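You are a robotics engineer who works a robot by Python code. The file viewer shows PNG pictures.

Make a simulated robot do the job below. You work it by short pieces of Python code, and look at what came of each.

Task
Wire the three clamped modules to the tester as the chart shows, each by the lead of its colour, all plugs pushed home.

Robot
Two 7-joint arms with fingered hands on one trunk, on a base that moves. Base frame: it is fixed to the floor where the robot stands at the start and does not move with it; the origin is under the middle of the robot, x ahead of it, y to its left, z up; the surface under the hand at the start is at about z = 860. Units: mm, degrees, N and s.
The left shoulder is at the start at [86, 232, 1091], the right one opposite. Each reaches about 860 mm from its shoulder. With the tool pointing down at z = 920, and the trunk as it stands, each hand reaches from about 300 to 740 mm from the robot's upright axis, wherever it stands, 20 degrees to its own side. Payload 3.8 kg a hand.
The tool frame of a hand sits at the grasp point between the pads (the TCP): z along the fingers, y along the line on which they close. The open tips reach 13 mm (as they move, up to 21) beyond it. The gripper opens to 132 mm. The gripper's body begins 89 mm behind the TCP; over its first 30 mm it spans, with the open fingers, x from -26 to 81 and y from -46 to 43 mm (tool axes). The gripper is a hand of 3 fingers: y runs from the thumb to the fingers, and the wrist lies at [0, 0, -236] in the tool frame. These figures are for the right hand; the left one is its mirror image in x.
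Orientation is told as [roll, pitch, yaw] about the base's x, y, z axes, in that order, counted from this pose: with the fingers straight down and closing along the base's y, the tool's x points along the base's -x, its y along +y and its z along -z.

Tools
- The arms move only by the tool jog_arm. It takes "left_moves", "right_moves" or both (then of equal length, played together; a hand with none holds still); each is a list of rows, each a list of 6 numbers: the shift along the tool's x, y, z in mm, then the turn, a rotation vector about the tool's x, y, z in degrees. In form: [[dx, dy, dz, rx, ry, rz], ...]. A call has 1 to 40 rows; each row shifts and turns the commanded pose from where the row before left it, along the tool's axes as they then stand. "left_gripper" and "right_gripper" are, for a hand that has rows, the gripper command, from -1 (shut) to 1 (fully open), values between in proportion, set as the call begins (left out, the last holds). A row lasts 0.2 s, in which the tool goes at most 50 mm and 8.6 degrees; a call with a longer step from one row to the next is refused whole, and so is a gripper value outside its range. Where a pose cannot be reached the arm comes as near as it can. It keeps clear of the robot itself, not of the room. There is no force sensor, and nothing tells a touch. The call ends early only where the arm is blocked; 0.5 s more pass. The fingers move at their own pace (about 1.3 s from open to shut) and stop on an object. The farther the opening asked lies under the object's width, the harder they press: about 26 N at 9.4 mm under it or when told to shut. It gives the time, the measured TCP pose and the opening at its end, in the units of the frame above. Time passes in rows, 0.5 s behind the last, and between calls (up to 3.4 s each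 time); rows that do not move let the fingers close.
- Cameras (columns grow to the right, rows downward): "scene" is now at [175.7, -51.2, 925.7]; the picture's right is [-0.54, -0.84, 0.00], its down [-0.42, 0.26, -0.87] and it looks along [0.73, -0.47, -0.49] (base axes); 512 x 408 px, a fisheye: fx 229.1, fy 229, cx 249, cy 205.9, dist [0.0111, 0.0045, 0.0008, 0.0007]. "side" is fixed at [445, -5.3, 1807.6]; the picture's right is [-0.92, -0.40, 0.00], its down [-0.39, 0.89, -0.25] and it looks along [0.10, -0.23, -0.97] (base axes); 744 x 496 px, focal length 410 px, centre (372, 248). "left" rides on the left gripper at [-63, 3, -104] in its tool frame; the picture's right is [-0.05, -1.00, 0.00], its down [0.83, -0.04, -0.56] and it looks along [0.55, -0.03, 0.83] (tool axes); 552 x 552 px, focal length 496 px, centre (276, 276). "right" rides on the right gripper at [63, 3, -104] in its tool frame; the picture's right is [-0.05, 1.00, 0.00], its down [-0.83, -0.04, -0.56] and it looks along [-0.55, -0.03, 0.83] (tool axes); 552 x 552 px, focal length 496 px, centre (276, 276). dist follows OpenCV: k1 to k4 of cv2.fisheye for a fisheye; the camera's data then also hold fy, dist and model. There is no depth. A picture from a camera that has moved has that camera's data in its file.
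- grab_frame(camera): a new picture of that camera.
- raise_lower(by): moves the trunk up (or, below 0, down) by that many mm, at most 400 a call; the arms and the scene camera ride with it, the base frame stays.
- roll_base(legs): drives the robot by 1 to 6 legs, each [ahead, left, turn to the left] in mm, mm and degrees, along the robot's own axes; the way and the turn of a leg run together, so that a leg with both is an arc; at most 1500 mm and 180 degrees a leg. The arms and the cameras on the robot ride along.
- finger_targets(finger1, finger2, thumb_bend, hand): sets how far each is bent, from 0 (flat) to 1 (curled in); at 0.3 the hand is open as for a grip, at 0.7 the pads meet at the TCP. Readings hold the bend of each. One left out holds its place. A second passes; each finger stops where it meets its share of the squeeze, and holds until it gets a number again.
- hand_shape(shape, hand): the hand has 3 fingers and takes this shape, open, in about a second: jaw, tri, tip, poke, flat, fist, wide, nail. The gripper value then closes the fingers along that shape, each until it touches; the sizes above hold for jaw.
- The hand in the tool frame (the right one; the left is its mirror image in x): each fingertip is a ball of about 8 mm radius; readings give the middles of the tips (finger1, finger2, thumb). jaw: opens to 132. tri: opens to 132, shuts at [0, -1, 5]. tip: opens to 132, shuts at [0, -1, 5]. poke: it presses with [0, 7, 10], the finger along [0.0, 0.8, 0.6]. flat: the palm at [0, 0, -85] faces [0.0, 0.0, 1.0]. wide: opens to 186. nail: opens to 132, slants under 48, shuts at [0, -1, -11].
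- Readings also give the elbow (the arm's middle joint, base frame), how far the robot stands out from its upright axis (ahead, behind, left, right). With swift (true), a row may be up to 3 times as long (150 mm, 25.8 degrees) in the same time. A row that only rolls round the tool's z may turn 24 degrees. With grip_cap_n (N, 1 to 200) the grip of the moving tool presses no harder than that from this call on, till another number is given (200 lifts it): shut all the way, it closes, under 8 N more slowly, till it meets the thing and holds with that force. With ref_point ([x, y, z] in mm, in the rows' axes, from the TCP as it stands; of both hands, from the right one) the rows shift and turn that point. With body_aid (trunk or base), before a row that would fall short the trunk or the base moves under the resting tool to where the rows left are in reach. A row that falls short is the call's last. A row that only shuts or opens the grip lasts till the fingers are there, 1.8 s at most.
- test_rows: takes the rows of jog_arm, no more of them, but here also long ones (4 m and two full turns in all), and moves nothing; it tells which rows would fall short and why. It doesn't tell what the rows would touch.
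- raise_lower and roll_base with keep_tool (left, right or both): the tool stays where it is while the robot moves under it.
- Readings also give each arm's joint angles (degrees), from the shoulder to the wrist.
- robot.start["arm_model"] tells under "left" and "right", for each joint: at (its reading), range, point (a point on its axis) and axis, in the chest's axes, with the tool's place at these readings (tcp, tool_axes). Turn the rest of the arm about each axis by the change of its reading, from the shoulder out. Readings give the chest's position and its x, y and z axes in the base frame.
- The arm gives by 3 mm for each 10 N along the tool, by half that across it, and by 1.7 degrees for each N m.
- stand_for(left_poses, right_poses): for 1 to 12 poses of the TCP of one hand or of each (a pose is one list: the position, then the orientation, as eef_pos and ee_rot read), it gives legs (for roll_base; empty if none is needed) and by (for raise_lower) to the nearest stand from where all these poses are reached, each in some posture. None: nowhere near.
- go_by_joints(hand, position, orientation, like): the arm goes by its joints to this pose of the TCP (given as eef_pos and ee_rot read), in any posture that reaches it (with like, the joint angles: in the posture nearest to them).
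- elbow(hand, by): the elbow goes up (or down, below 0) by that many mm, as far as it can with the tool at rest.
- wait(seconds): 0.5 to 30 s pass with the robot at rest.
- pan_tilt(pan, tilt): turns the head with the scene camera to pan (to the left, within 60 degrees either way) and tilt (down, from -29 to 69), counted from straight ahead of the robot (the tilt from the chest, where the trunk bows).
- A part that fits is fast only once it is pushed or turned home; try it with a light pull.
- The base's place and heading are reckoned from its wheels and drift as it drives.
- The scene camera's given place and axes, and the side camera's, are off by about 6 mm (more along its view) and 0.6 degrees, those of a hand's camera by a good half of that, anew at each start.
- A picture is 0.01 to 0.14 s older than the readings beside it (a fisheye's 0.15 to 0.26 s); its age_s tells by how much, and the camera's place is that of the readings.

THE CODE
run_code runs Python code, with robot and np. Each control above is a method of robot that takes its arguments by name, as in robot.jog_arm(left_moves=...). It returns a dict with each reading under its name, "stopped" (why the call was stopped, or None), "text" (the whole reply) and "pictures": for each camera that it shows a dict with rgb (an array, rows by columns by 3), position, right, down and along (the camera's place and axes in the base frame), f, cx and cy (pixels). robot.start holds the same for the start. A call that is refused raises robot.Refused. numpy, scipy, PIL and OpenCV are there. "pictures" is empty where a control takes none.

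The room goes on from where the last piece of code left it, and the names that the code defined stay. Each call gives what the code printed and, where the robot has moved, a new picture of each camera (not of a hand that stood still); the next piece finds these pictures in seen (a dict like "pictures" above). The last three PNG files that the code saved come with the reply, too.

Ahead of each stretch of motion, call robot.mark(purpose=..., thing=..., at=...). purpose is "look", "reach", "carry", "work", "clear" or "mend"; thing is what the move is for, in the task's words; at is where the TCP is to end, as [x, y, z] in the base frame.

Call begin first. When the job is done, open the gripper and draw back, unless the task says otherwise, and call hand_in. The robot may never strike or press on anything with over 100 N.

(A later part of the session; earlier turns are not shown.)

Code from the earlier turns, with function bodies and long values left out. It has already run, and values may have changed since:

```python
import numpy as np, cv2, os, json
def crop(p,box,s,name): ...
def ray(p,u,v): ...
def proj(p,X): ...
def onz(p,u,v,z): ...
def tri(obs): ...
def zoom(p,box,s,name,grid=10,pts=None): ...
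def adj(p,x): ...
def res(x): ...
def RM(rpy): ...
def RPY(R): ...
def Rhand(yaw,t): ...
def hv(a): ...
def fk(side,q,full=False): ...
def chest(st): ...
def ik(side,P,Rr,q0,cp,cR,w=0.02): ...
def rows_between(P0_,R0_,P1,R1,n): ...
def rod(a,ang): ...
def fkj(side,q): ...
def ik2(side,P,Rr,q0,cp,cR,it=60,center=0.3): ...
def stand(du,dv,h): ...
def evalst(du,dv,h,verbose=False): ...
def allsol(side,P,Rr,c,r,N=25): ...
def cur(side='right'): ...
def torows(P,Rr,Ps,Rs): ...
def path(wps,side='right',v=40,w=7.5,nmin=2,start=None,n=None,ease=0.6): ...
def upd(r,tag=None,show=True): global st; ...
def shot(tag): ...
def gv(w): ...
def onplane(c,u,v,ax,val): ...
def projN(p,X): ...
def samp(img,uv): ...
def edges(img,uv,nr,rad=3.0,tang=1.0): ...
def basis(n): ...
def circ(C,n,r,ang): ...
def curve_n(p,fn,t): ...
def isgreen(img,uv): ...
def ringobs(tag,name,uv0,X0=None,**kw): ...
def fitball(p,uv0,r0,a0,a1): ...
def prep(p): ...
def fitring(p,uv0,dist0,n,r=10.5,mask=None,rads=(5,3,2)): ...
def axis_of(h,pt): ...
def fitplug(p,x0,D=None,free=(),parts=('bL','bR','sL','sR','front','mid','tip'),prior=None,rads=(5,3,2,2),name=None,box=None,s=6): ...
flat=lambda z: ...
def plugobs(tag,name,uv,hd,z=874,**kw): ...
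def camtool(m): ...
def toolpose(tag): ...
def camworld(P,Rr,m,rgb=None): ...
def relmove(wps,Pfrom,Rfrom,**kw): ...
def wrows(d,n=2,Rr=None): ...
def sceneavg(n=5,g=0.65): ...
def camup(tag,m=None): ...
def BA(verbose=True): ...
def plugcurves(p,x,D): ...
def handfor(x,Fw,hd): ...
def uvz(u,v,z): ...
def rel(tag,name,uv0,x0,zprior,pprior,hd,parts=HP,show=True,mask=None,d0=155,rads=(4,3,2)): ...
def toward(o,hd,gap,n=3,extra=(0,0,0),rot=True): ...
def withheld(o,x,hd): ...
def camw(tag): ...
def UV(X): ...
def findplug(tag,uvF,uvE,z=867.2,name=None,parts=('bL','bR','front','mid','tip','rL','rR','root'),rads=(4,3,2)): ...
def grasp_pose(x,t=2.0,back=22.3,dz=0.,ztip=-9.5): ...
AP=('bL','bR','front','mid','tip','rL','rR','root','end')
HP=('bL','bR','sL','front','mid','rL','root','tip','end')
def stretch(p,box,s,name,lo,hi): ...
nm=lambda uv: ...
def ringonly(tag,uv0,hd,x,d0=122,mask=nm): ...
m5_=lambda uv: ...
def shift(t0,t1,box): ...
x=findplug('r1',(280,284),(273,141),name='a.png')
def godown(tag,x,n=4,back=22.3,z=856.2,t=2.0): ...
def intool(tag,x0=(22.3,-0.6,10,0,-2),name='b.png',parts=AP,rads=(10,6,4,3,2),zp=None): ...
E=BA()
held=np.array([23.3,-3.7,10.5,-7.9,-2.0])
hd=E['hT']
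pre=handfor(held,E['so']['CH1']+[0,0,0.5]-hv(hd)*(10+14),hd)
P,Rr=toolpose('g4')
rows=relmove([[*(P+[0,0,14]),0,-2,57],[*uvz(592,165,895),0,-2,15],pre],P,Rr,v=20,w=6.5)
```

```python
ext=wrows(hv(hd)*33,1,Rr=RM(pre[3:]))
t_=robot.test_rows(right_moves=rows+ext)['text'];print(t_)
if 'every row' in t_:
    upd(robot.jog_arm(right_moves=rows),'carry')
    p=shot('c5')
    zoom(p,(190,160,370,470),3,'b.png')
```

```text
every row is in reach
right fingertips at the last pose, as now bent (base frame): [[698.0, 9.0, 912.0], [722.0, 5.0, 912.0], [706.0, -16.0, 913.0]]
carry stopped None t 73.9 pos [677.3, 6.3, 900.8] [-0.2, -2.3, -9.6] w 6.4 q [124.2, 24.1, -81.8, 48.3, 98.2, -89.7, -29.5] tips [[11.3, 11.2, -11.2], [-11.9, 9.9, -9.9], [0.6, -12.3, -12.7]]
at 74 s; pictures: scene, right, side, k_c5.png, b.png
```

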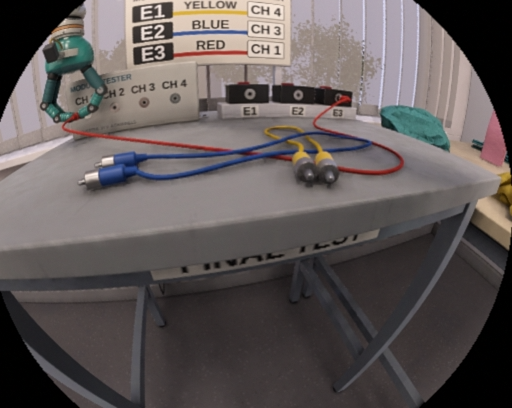

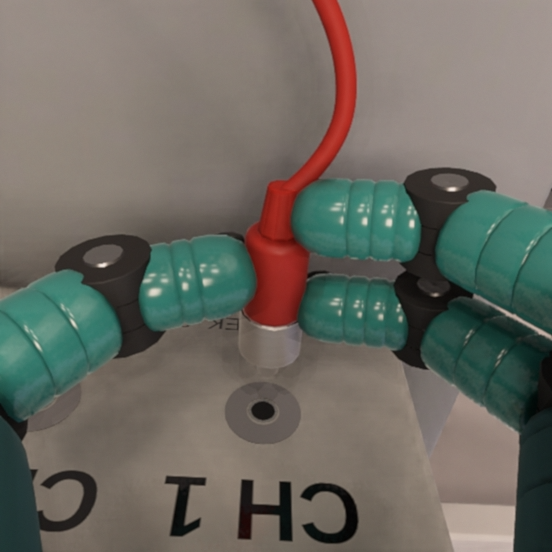

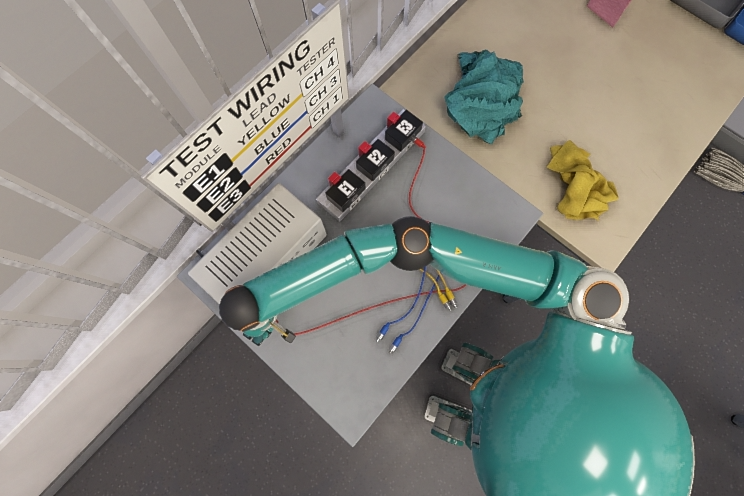

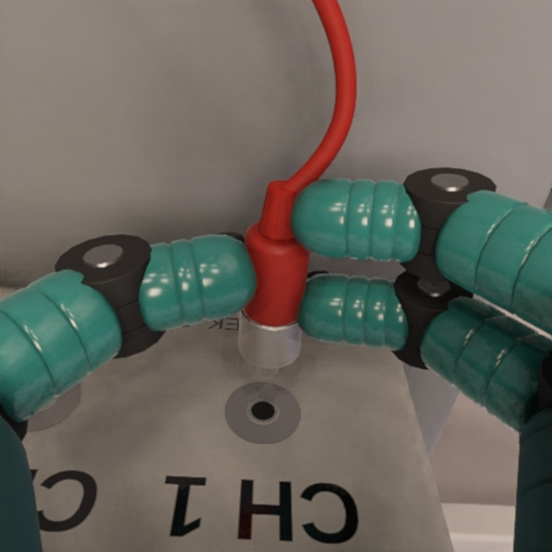

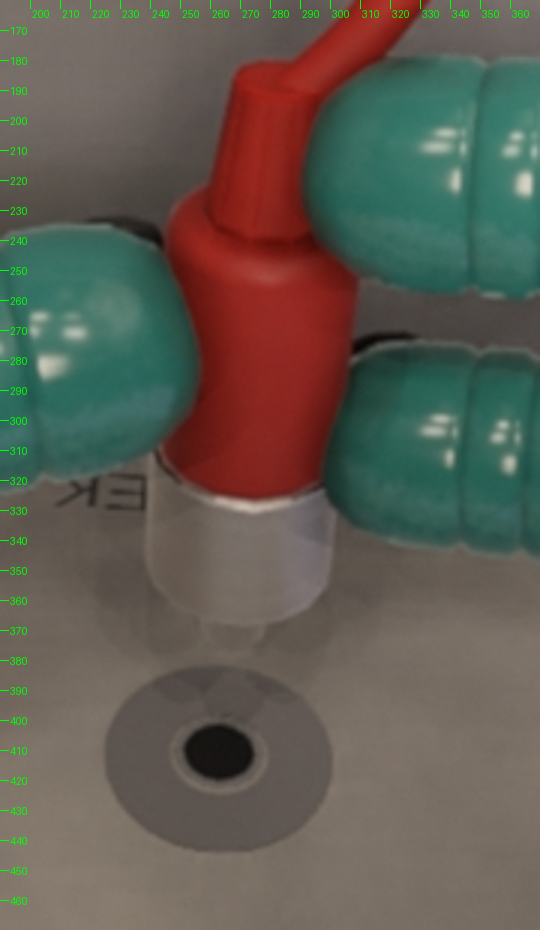

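```python
o=rel('c5','CH1',(262.5,411),[24.5,-3.7,8.5,-7.9,-2],(9,0.05),(-2,0.3),hd,d0=135,parts=('bL','bR','sL','sR','front','mid','rL','root','tip','end'))
x,rms,sd_=fitplug(camup('c5'),o['x'],parts=('bL','bR','sL','sR','front','mid','rL','root','tip','end'),prior=lambda x:np.array([(x[4]+2)*0.05,(x[2]-9)*0.05]),rads=(3,2),name='a.png',box=(215,160,345,390),s=5);print(x,rms,sd_)
ps=sceneavg(3)
print('scene: ring',proj(ps,o['C']),'relief end',proj(ps,o['F']-o['a']*43.4),'CH2',proj(ps,o['C']-hv(hd+90)*60))
zoom(ps,(45,85,125,140),14,'b.png',grid=5)
lc2=robot.grab_frame(camera='left')['pictures']['left'];zoom(lc2,(390,385,520,495),8,'c.png')
print('left: ring',proj(lc2,o['C']),'tip',proj(lc2,o['tip']),'F',proj(lc2,o['F']))
```

```text
ring [723.94  -6.63 911.5 ] rms 0.18 72 | held [25.93 -3.81  7.58 -7.71  0.89] rms 0.82 
 socket-tip (along,left,up) [12.37 -0.01  1.1 ] plug heading -17.2 pitch 3.2
[26.09 -3.85  7.49 -7.8   1.36] 0.8355126000876311 [0.17 0.03 0.16 0.07 0.26]
scene: ring [ 85.58 114.18] relief end [ 71.52 121.31] CH2 [112.99 108.42]
left: ring [479.74 444.31] tip [469.63 440.09] F [461.46 436.97]
at 74 s; pictures: a.png, b.png, c.png
```

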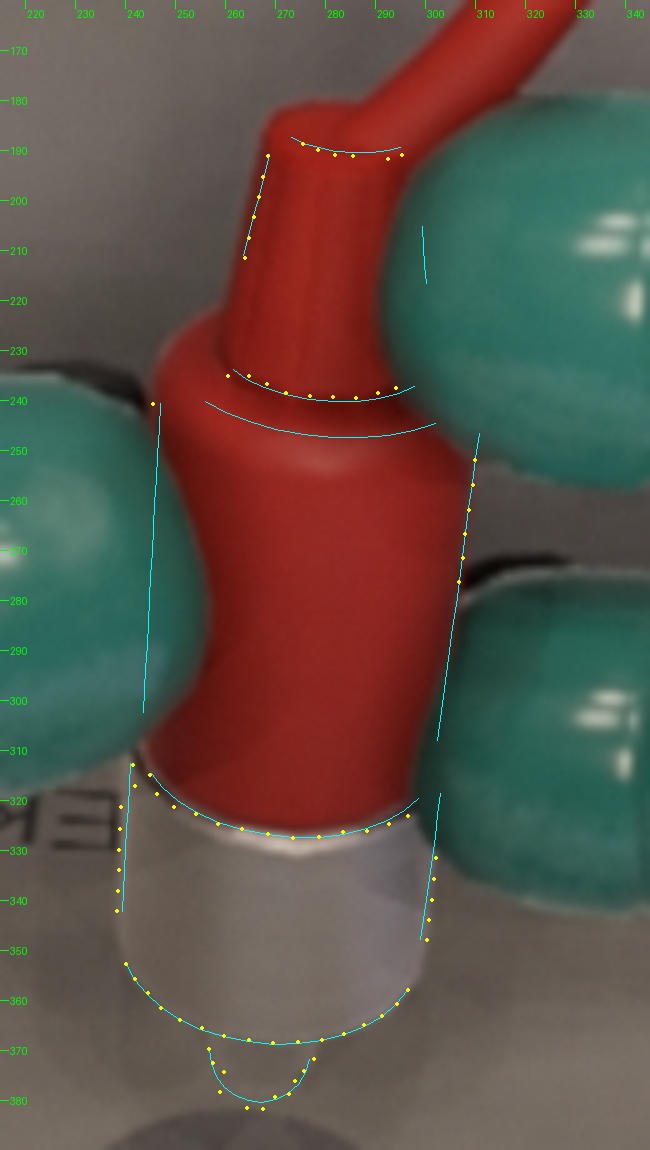

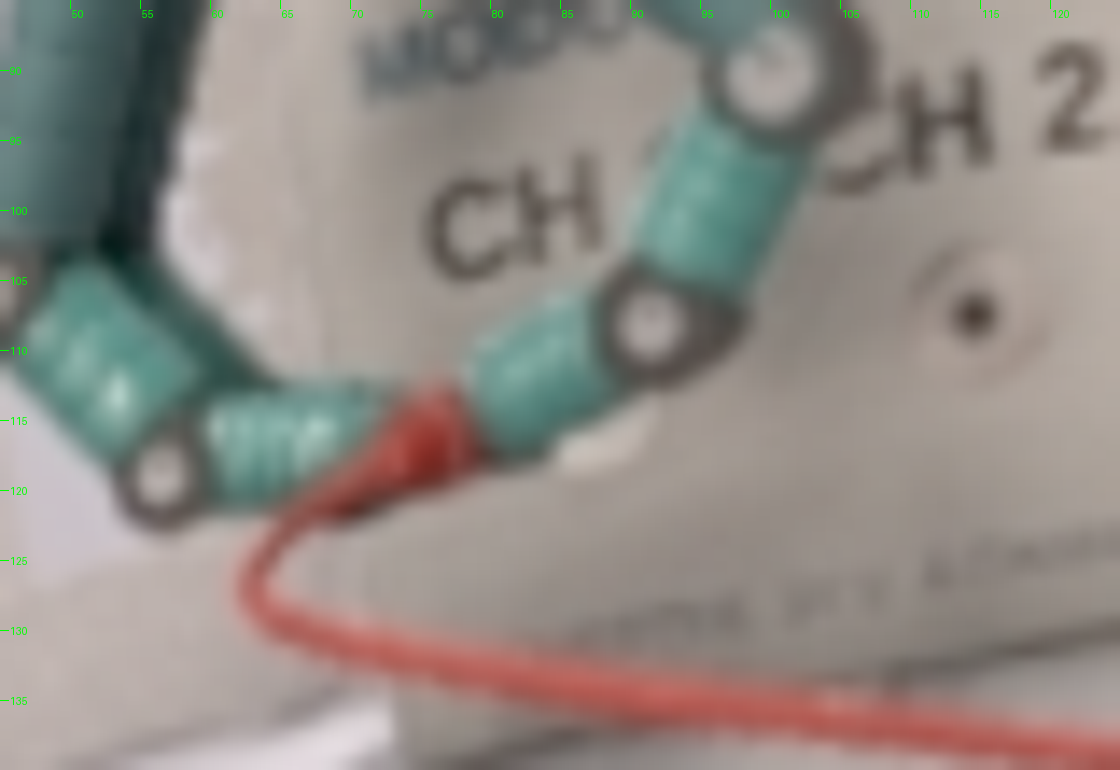

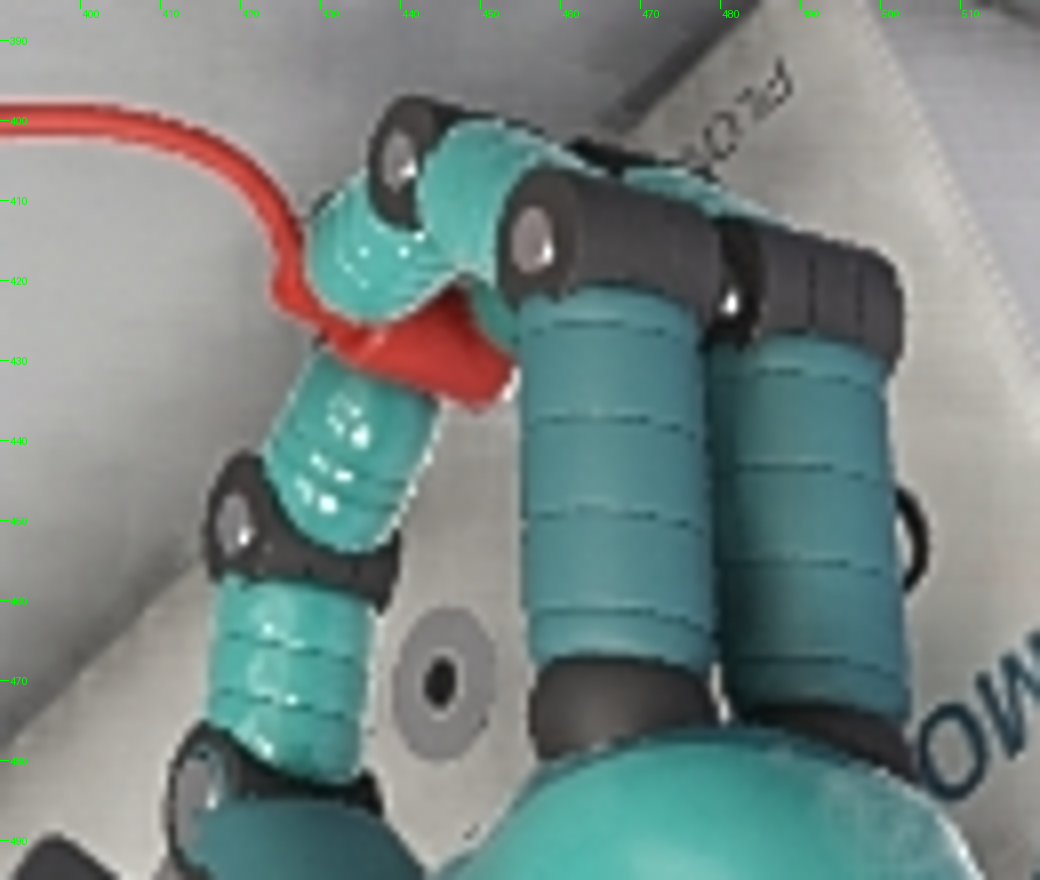

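```python
acc=np.mean([np.asarray(robot.grab_frame(camera='left')['pictures']['left']['rgb'],float) for i in range(3)],0)
cw=camw('c5')
CH2=o['C']-hv(hd+90)*60
print('CH2 pred',proj(lc2,CH2))
c=camtool(E['m']);P,Rr=toolpose('c5')
for n,uv,xx in(('f1dip',(450.5,182),22),('thdip',(102,256.5),10)):
    q=onplane(c,*uv,0,xx);print(n,q,proj(lc2,P+Rr@q))
off=np.array([445,470.3])-proj(lc2,CH2);print('off',off)
pts=[]
for zF,pt in((7.5,1.0),(9,-1),(10.5,-2)):
    x,rms,_=fitplug(camup('c5'),[26-(zF-7.5)*0.9,-3.8,zF,-7.8,pt],parts=('bR','sL','sR','front','mid','rL'),prior=lambda x:np.array([(x[4]-pt)*30,(x[2]-zF)*30]),rads=(3,2))
    oo=withheld(o,x,hd);e=proj(lc2,oo['F']-43.4*oo['a'])+off;m=proj(lc2,oo['F']-12.1*oo['a'])+off;print(x,round(rms,2),'end',e,'mid',m,'right px end',projN(cw,oo['F']-43.4*oo['a'])[0]);pts+=[e,m]
zoom(acc,(412,405,467,445),20,'a.png',grid=5,pts=pts)
```

```text
CH2 pred [444.75 476.32]
f1dip [ 22.    30.75 -20.67] [437.48 414.23]
thdip [ 10.   -33.4  -19.88] [418.5  456.89]
off [ 0.25 -6.02]
 socket-tip (along,left,up) [12.27  0.02  1.16] plug heading -17.3 pitch 3.3
[26.02 -3.84  7.5  -7.79  1.  ] 0.69 end [425.61 416.99] mid [451.8  427.09] right px end [284.5  185.41]
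 socket-tip (along,left,up) [14.06  0.18  0.08] plug heading -17.3 pitch 1.3
[24.27 -3.73  9.   -7.87 -1.  ] 0.66 end [424.74 418.88] mid [450.78 428.16] right px end [285.14 183.24]
 socket-tip (along,left,up) [15.7   0.18 -1.18] plug heading -16.9 pitch 0.3
[22.7  -3.57 10.5  -7.47 -2.  ] 0.59 end [423.69 420.42] mid [449.82 429.14] right px end [284.18 180.18]
at 74 s; pictures: a.png
```

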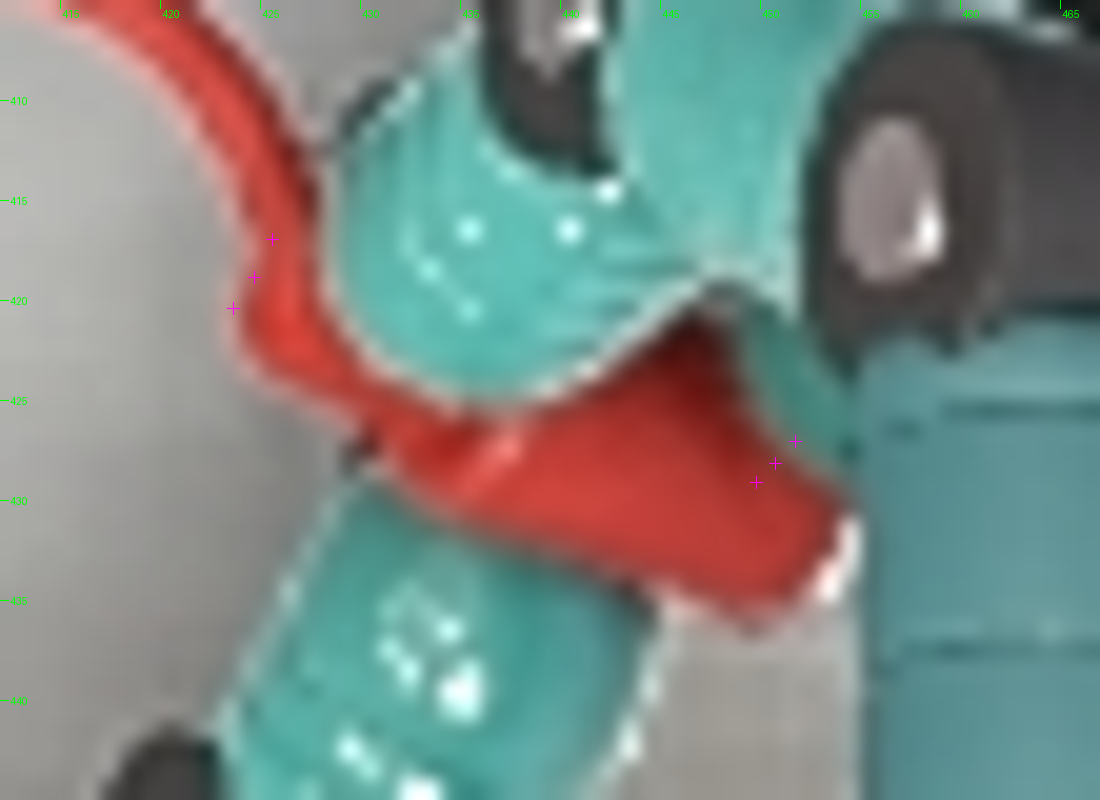

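```python
def refit(tag,x0,zF,pt,parts=('bR','sL','sR','front','mid','rL'),name=None,rads=(4,3,2)):
    x,rms,_=fitplug(camup(tag),list(x0),parts=parts,prior=lambda x:np.array([(x[4]-pt)*30,(x[2]-zF)*30]),rads=rads,name=name,box=(215,160,345,390),s=4);print(tag,'held',x,'rms %.2f'%rms);return x
held=refit('c5',[23.3,-3.65,10,-7.7,-2.3],10.0,-2.3)
o=withheld(o,held,hd)
rows=toward(o,hd,2.5,extra=(0,0,-0.1));print(np.array(rows).sum(0))
upd(robot.jog_arm(right_moves=rows),'near')
p=shot('c6')
o4=ringonly('c6',(265,383),hd,held,mask=lambda uv:~((uv[:,1]<376)&(uv[:,0]>236)&(uv[:,0]<302)))
```

```text
c5 held [23.12 -3.63 10.   -7.93 -2.3 ] rms 0.66
 socket-tip (along,left,up) [15.26  0.26 -0.65] plug heading -17.4 pitch 0.0
[-12.64  -1.44   1.25   0.     0.02   0.15]
near stopped None t 75.0 pos [688.1, 3.0, 899.4] [-0.2, -2.3, -9.5] w 6.4 q [124.1, 22.1, -81.6, 42.5, 97.9, -90.0, -33.4] tips [[11.3, 11.2, -11.2], [-11.9, 9.9, -9.9], [0.6, -12.3, -12.7]]
ring [723.07  -7.43 911.53] [691.1  212.76 911.53] px [264.41 383.74] rms 0.19 47
 socket-tip (along,left,up) [ 2.72 -0.23  0.7 ] plug heading -17.3 pitch 0.0
at 75 s; pictures: scene, right, side, k_c6.png, a.png
```

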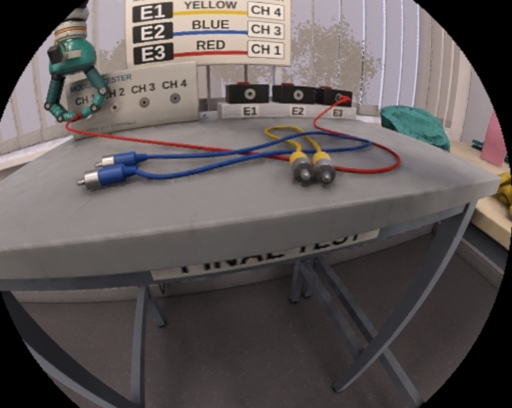

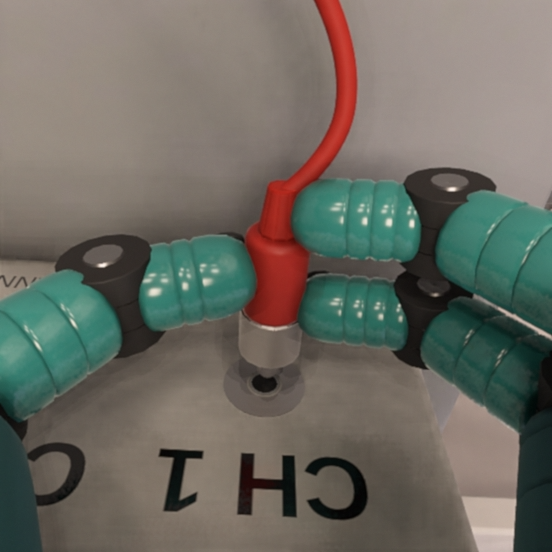

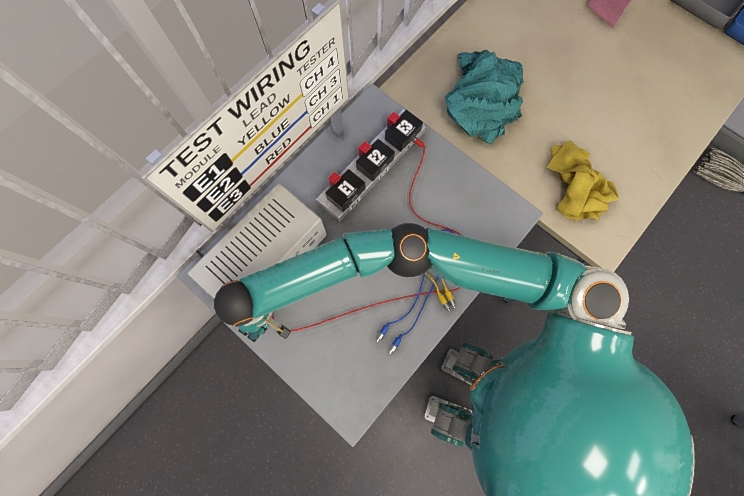

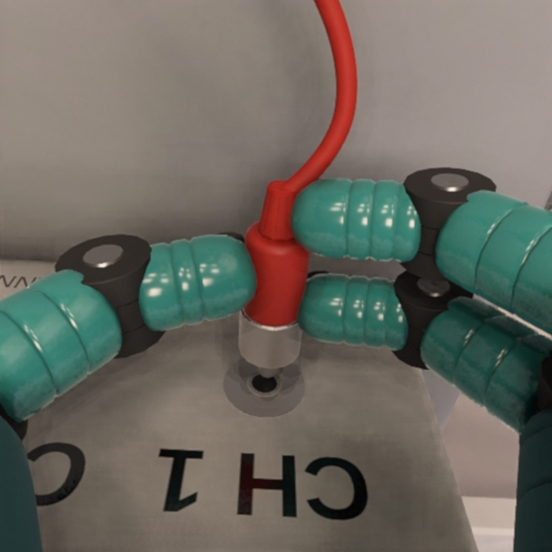

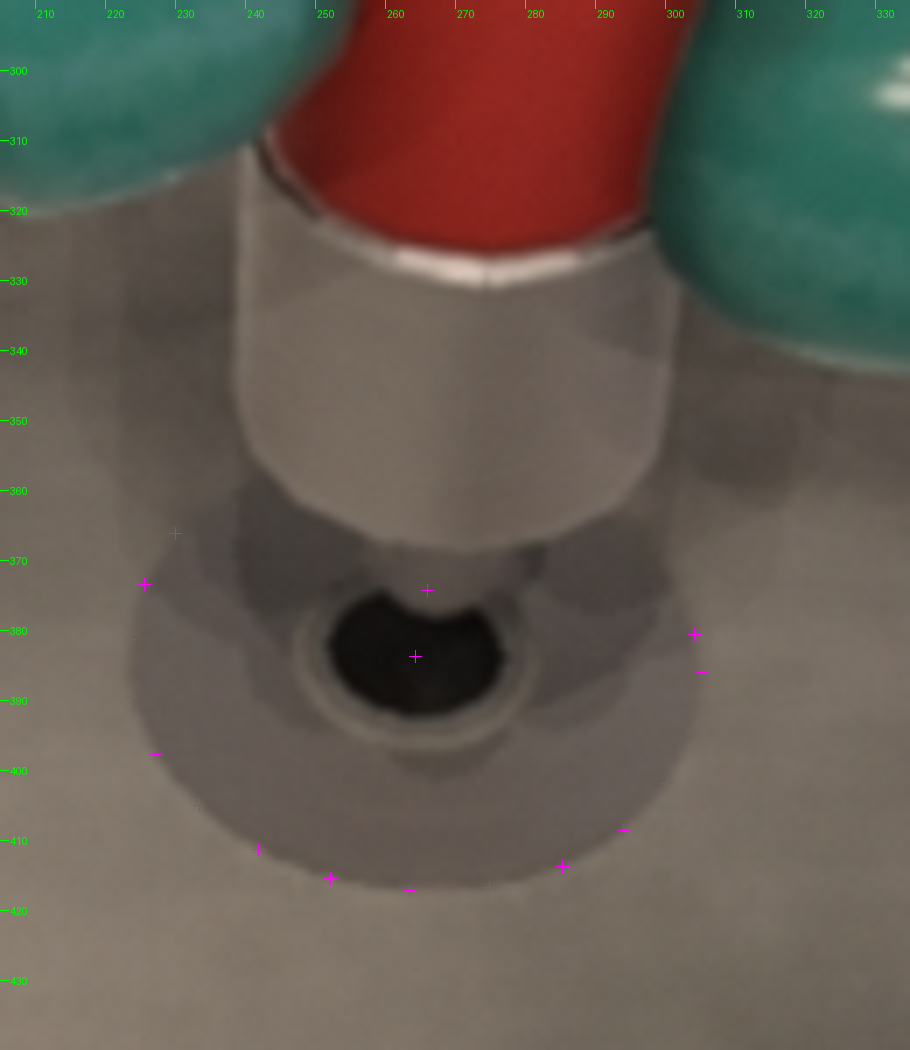

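```python
robot.mark(purpose='work',thing='red plug into tester CH 1',at=[float(a) for a in o4['P']+hv(hd)*13])
upd(robot.jog_arm(right_moves=wrows(hv(hd)*6.5-hv(hd+90)*0.4+[0,0,0.2],3)),'in1')
p=shot('j1')
o5=ringonly('j1',(267,366),hd,held,d0=118,mask=lambda uv:~((uv[:,1]<372)&(uv[:,0]>232)&(uv[:,0]<306)))
print('plug rear shift',shift('c6','j1',(245,170,290,240)),'shell joint',shift('c6','j1',(255,315,295,335)))
```

```text
in1 stopped None t 76.2 pos [695.8, 1.5, 900.1] [-0.2, -2.3, -9.5] w 5.9 q [124.1, 21.2, -81.6, 39.8, 97.7, -90.2, -35.2] tips [[11.3, 11.2, -11.2], [-11.9, 9.9, -9.9], [0.6, -12.3, -12.7]]
ring [725.26  -6.86 911.76] [693.01 213.97 911.76] px [267.73 368.41] rms 0.43 46
 socket-tip (along,left,up) [-2.9   0.2   0.66] plug heading -17.3 pitch 0.0
plug rear shift [ 0.79 -0.83  0.99] shell joint [ 0.01 -0.7   0.98]
at 76 s; pictures: scene, right, side, k_j1.png, a.png
```

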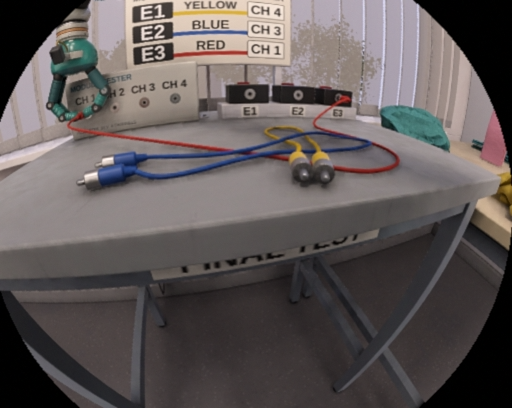

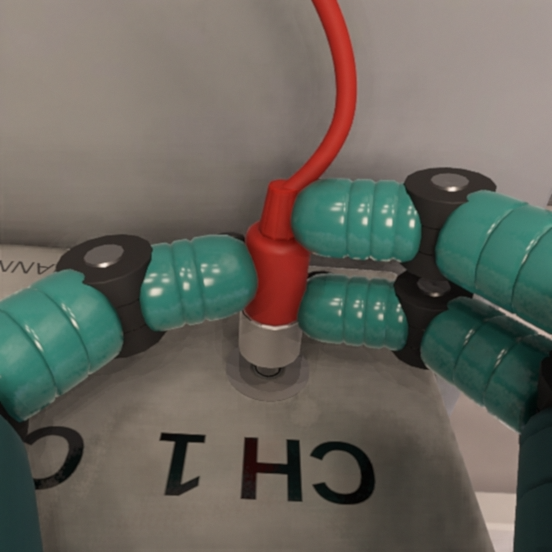

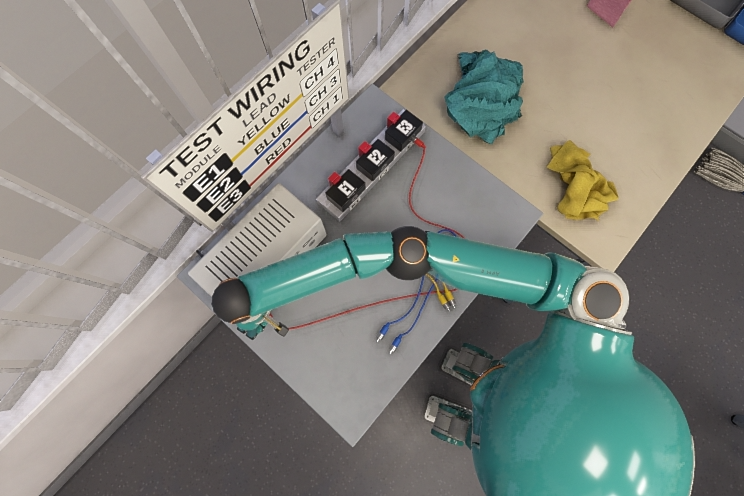

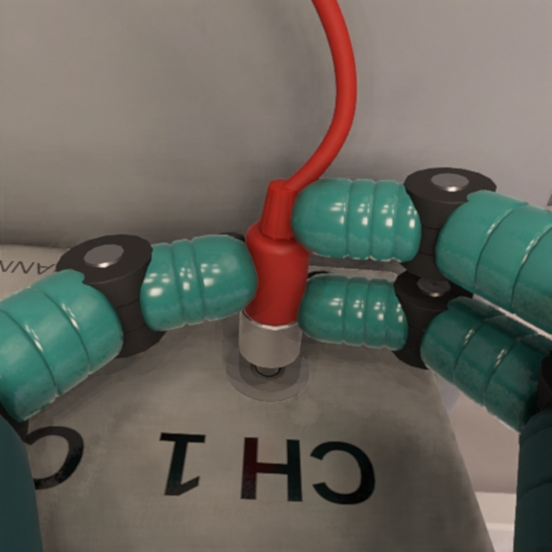

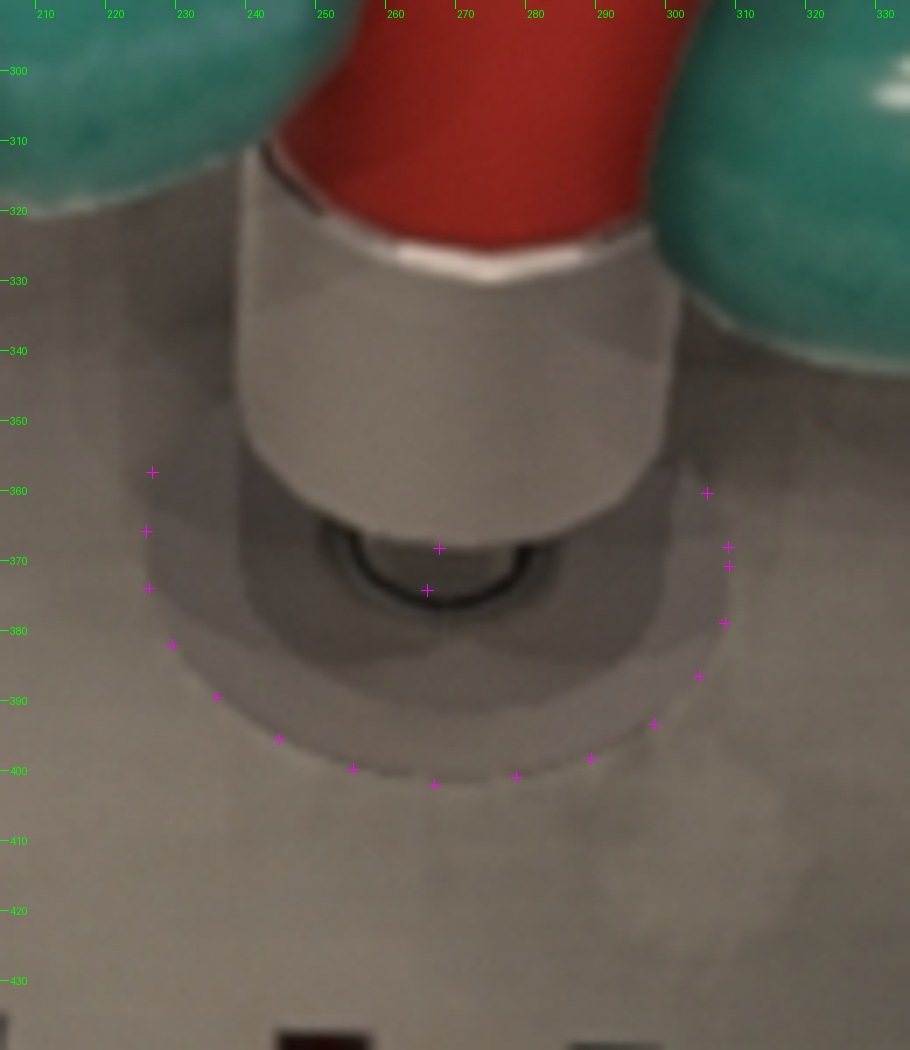

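```python
upd(robot.jog_arm(right_moves=wrows(hv(hd)*13.8+[0,0,0.1],7)),'home')
p=shot('j2')
mh=lambda uv:~((uv[:,1]<366)&(uv[:,0]>234)&(uv[:,0]<320))
o6=ringonly('j2',(270,342),hd,held,d0=113,mask=mh)
print('plug rear shift',shift('j1','j2',(245,170,290,240)),'shell joint',shift('j1','j2',(255,315,295,335)))
```

```text
home stopped None t 77.9 pos [702.3, -0.1, 900.3] [-0.1, -2.1, -9.3] w 6.0 q [124.3, 18.4, -81.3, 32.7, 97.5, -90.8, -39.6] tips [[11.3, 11.2, -11.2], [-11.9, 9.9, -9.9], [0.6, -12.3, -12.7]]
ring [720.41  -6.42 914.62] [688.26 212.91 914.62] px [268.15 340.88] rms 0.73 33
 socket-tip (along,left,up) [-14.82  -0.63   3.42] plug heading -17.1 pitch -0.2
plug rear shift [ 0.87 -2.16  0.98] shell joint [-0.5  -2.08  0.98]
at 78 s; pictures: scene, right, side, k_j2.png, a.png
```

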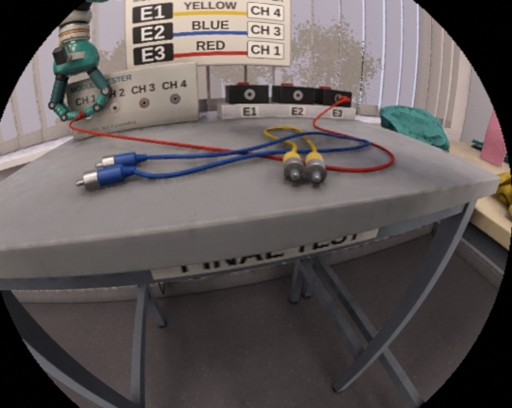

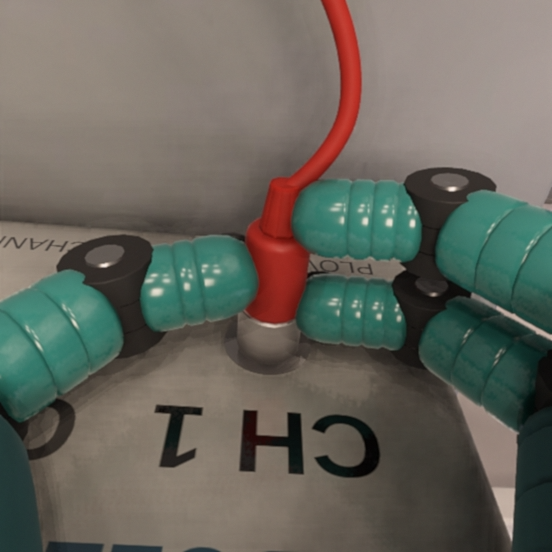

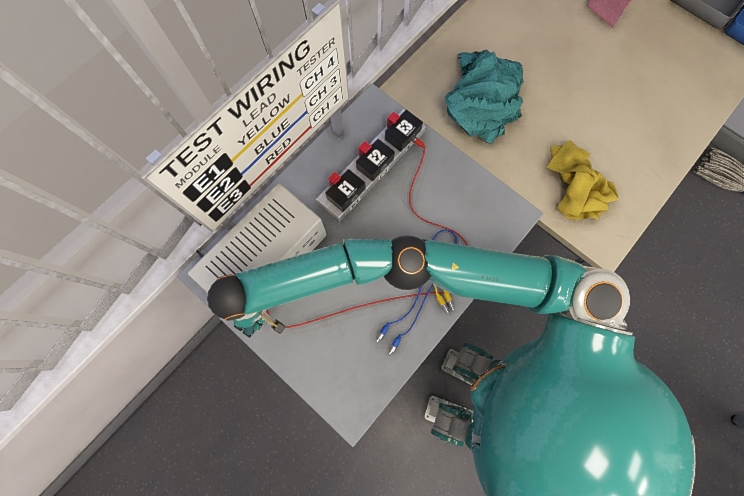

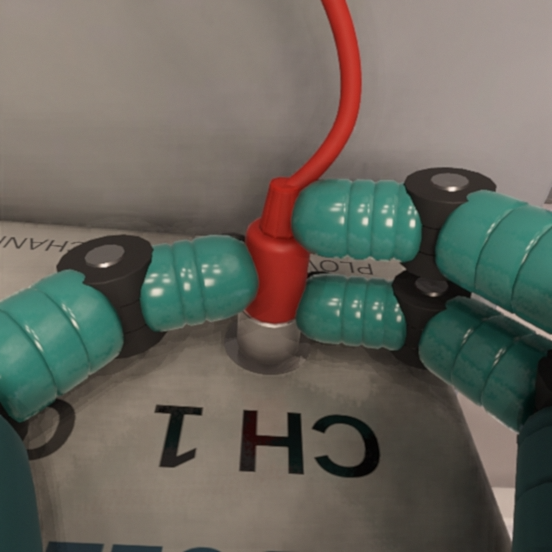

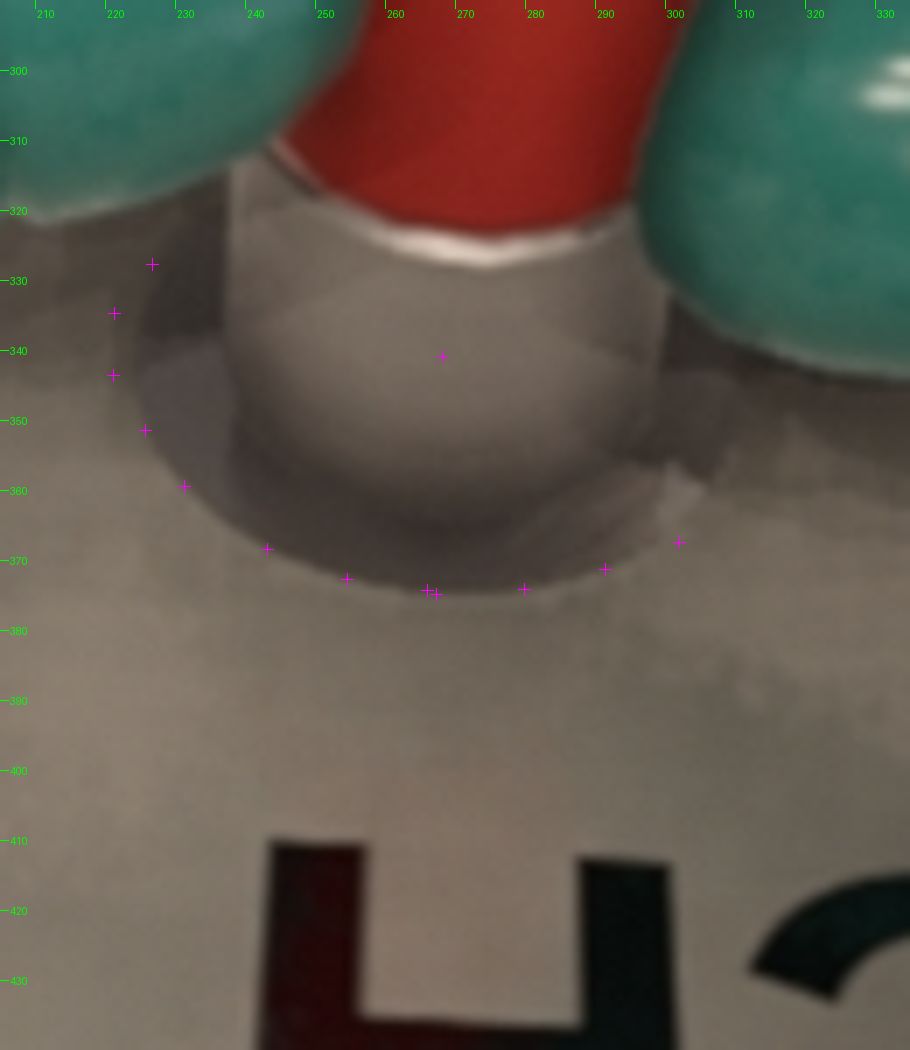

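```python
upd(robot.jog_arm(right_moves=wrows(-hv(hd)*7.8,3)),'pull')
p=shot('j3')
print('panel text shift',shift('j2','j3',(150,400,380,480)),'plug rear shift',shift('j2','j3',(245,170,290,240)),'shell joint',shift('j2','j3',(255,313,295,333)))
zoom(p,(205,290,335,440),7,'a.png')
```

```text
pull stopped None t 79.0 pos [701.6, -0.0, 900.7] [-0.1, -2.5, -9.9] w 5.9 q [124.2, 19.7, -81.2, 35.8, 97.1, -90.6, -37.2] tips [[11.3, 11.2, -11.2], [-11.9, 9.9, -9.9], [0.6, -12.3, -12.7]]
panel text shift [3.07 2.08 0.99] plug rear shift [-0.53  2.89  0.97] shell joint [0.97 1.94 0.99]
at 79 s; pictures: scene, side, k_j3.png, a.png
```

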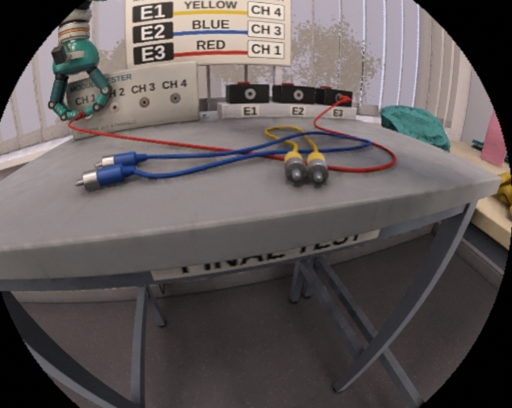

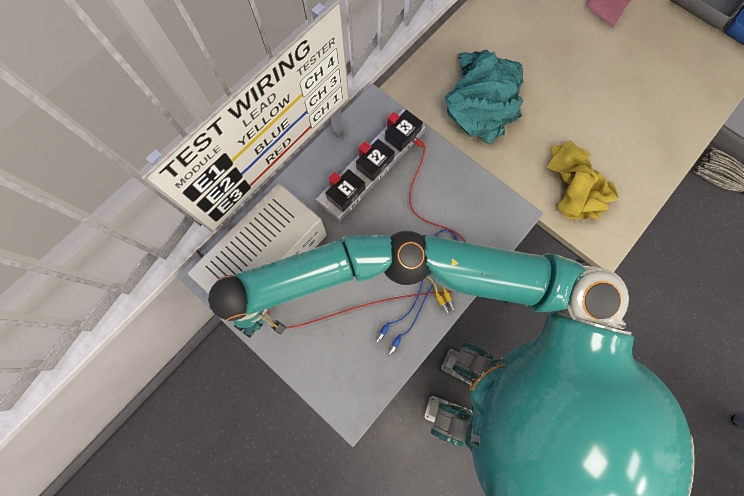

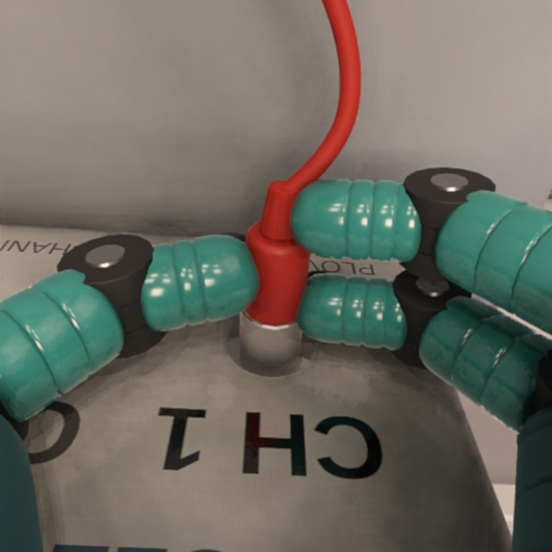

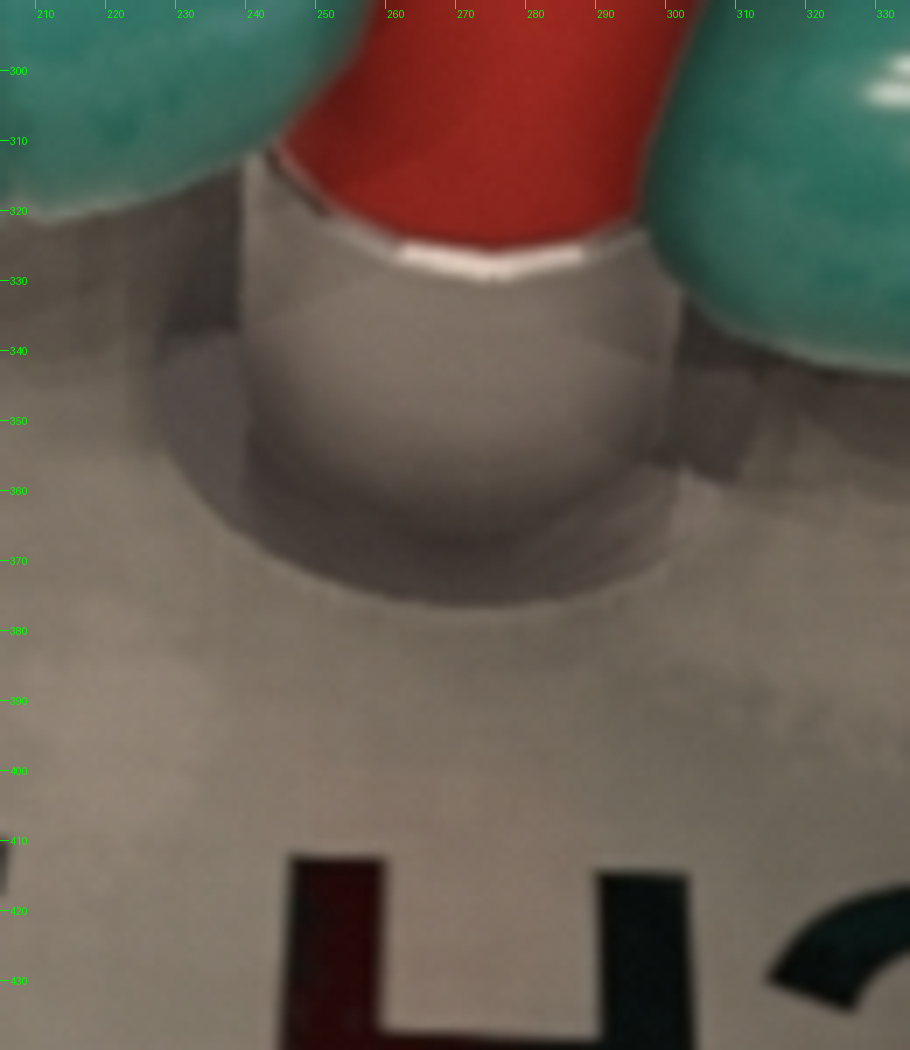

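```python
lc2=robot.grab_frame(camera='left')['pictures']['left'];zoom(lc2,(60,360,300,552),5,'a.png')
robot.mark(purpose='clear',thing='red plug in tester CH 1',at=[float(a) for a in uvz(640,205,935)])
upd(robot.jog_arm(right_moves=[[0]*6],right_gripper=gv(26)),'open')
p=shot('seat2')
P,Rr=cur()
upd(robot.jog_arm(right_moves=path([[*(P+[0,0,20]-hv(hd)*3),0,-2.4,-9.8],[*uvz(635,205,938),0,-2,-4]],n=4)),'clear')
hB=83.
mid=uvz(418,66,867)   # between the blue plugs
Rk=Rhand(hB,0);TK=mid-Rk@np.array([0,74,5.]);print(UV(TK))
robot.mark(purpose='reach',thing='blue lead',at=[float(TK[0]),float(TK[1]),875])
rows=path([[TK[0],TK[1],945,0,0,hB]],v=35,w=8)
t_=robot.test_rows(right_moves=rows)['text'];print(len(rows),t_)
if 'every row' in t_:
    upd(robot.jog_arm(right_moves=rows,right_gripper=1),'over')
    p=shot('b1')
```

```text
open stopped None t 80.1 pos [701.6, -0.3, 898.5] [-0.1, -2.5, -9.9] w 27.0 q [124.1, 19.6, -81.2, 35.7, 97.1, -90.5, -37.3] tips [[12.1, 21.7, -11.2], [-11.7, 22.8, -10.9], [-0.3, -22.3, -12.0]]
clear stopped None t 81.3 pos [666.1, 2.3, 939.0] [0.1, -2.1, -3.9] w 26.7 q [127.0, 27.3, -80.8, 52.1, 100.4, -92.3, -33.6] tips [[12.5, 20.9, -10.6], [-11.7, 22.8, -10.9], [-0.3, -22.3, -12.0]]
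[490.71  79.74 872.  ]
12 every row is in reach
right fingertips at the last pose, as now bent (base frame): [[471.0, -83.0, 957.0], [472.0, -59.0, 957.0], [515.0, -77.0, 957.0]]
over stopped None t 84.2 pos [492.7, -74.4, 945.1] [0.2, 0.0, 83.0] w 132.0 q [121.7, 53.9, -72.1, 109.6, 104.5, -93.1, -89.3] tips [[11.7, 74.7, 6.5], [-11.6, 73.8, 4.2], [0.2, -75.2, 5.0]]
at 84 s; pictures: scene, right, side, a.png, k_seat2.png, k_b1.png
```

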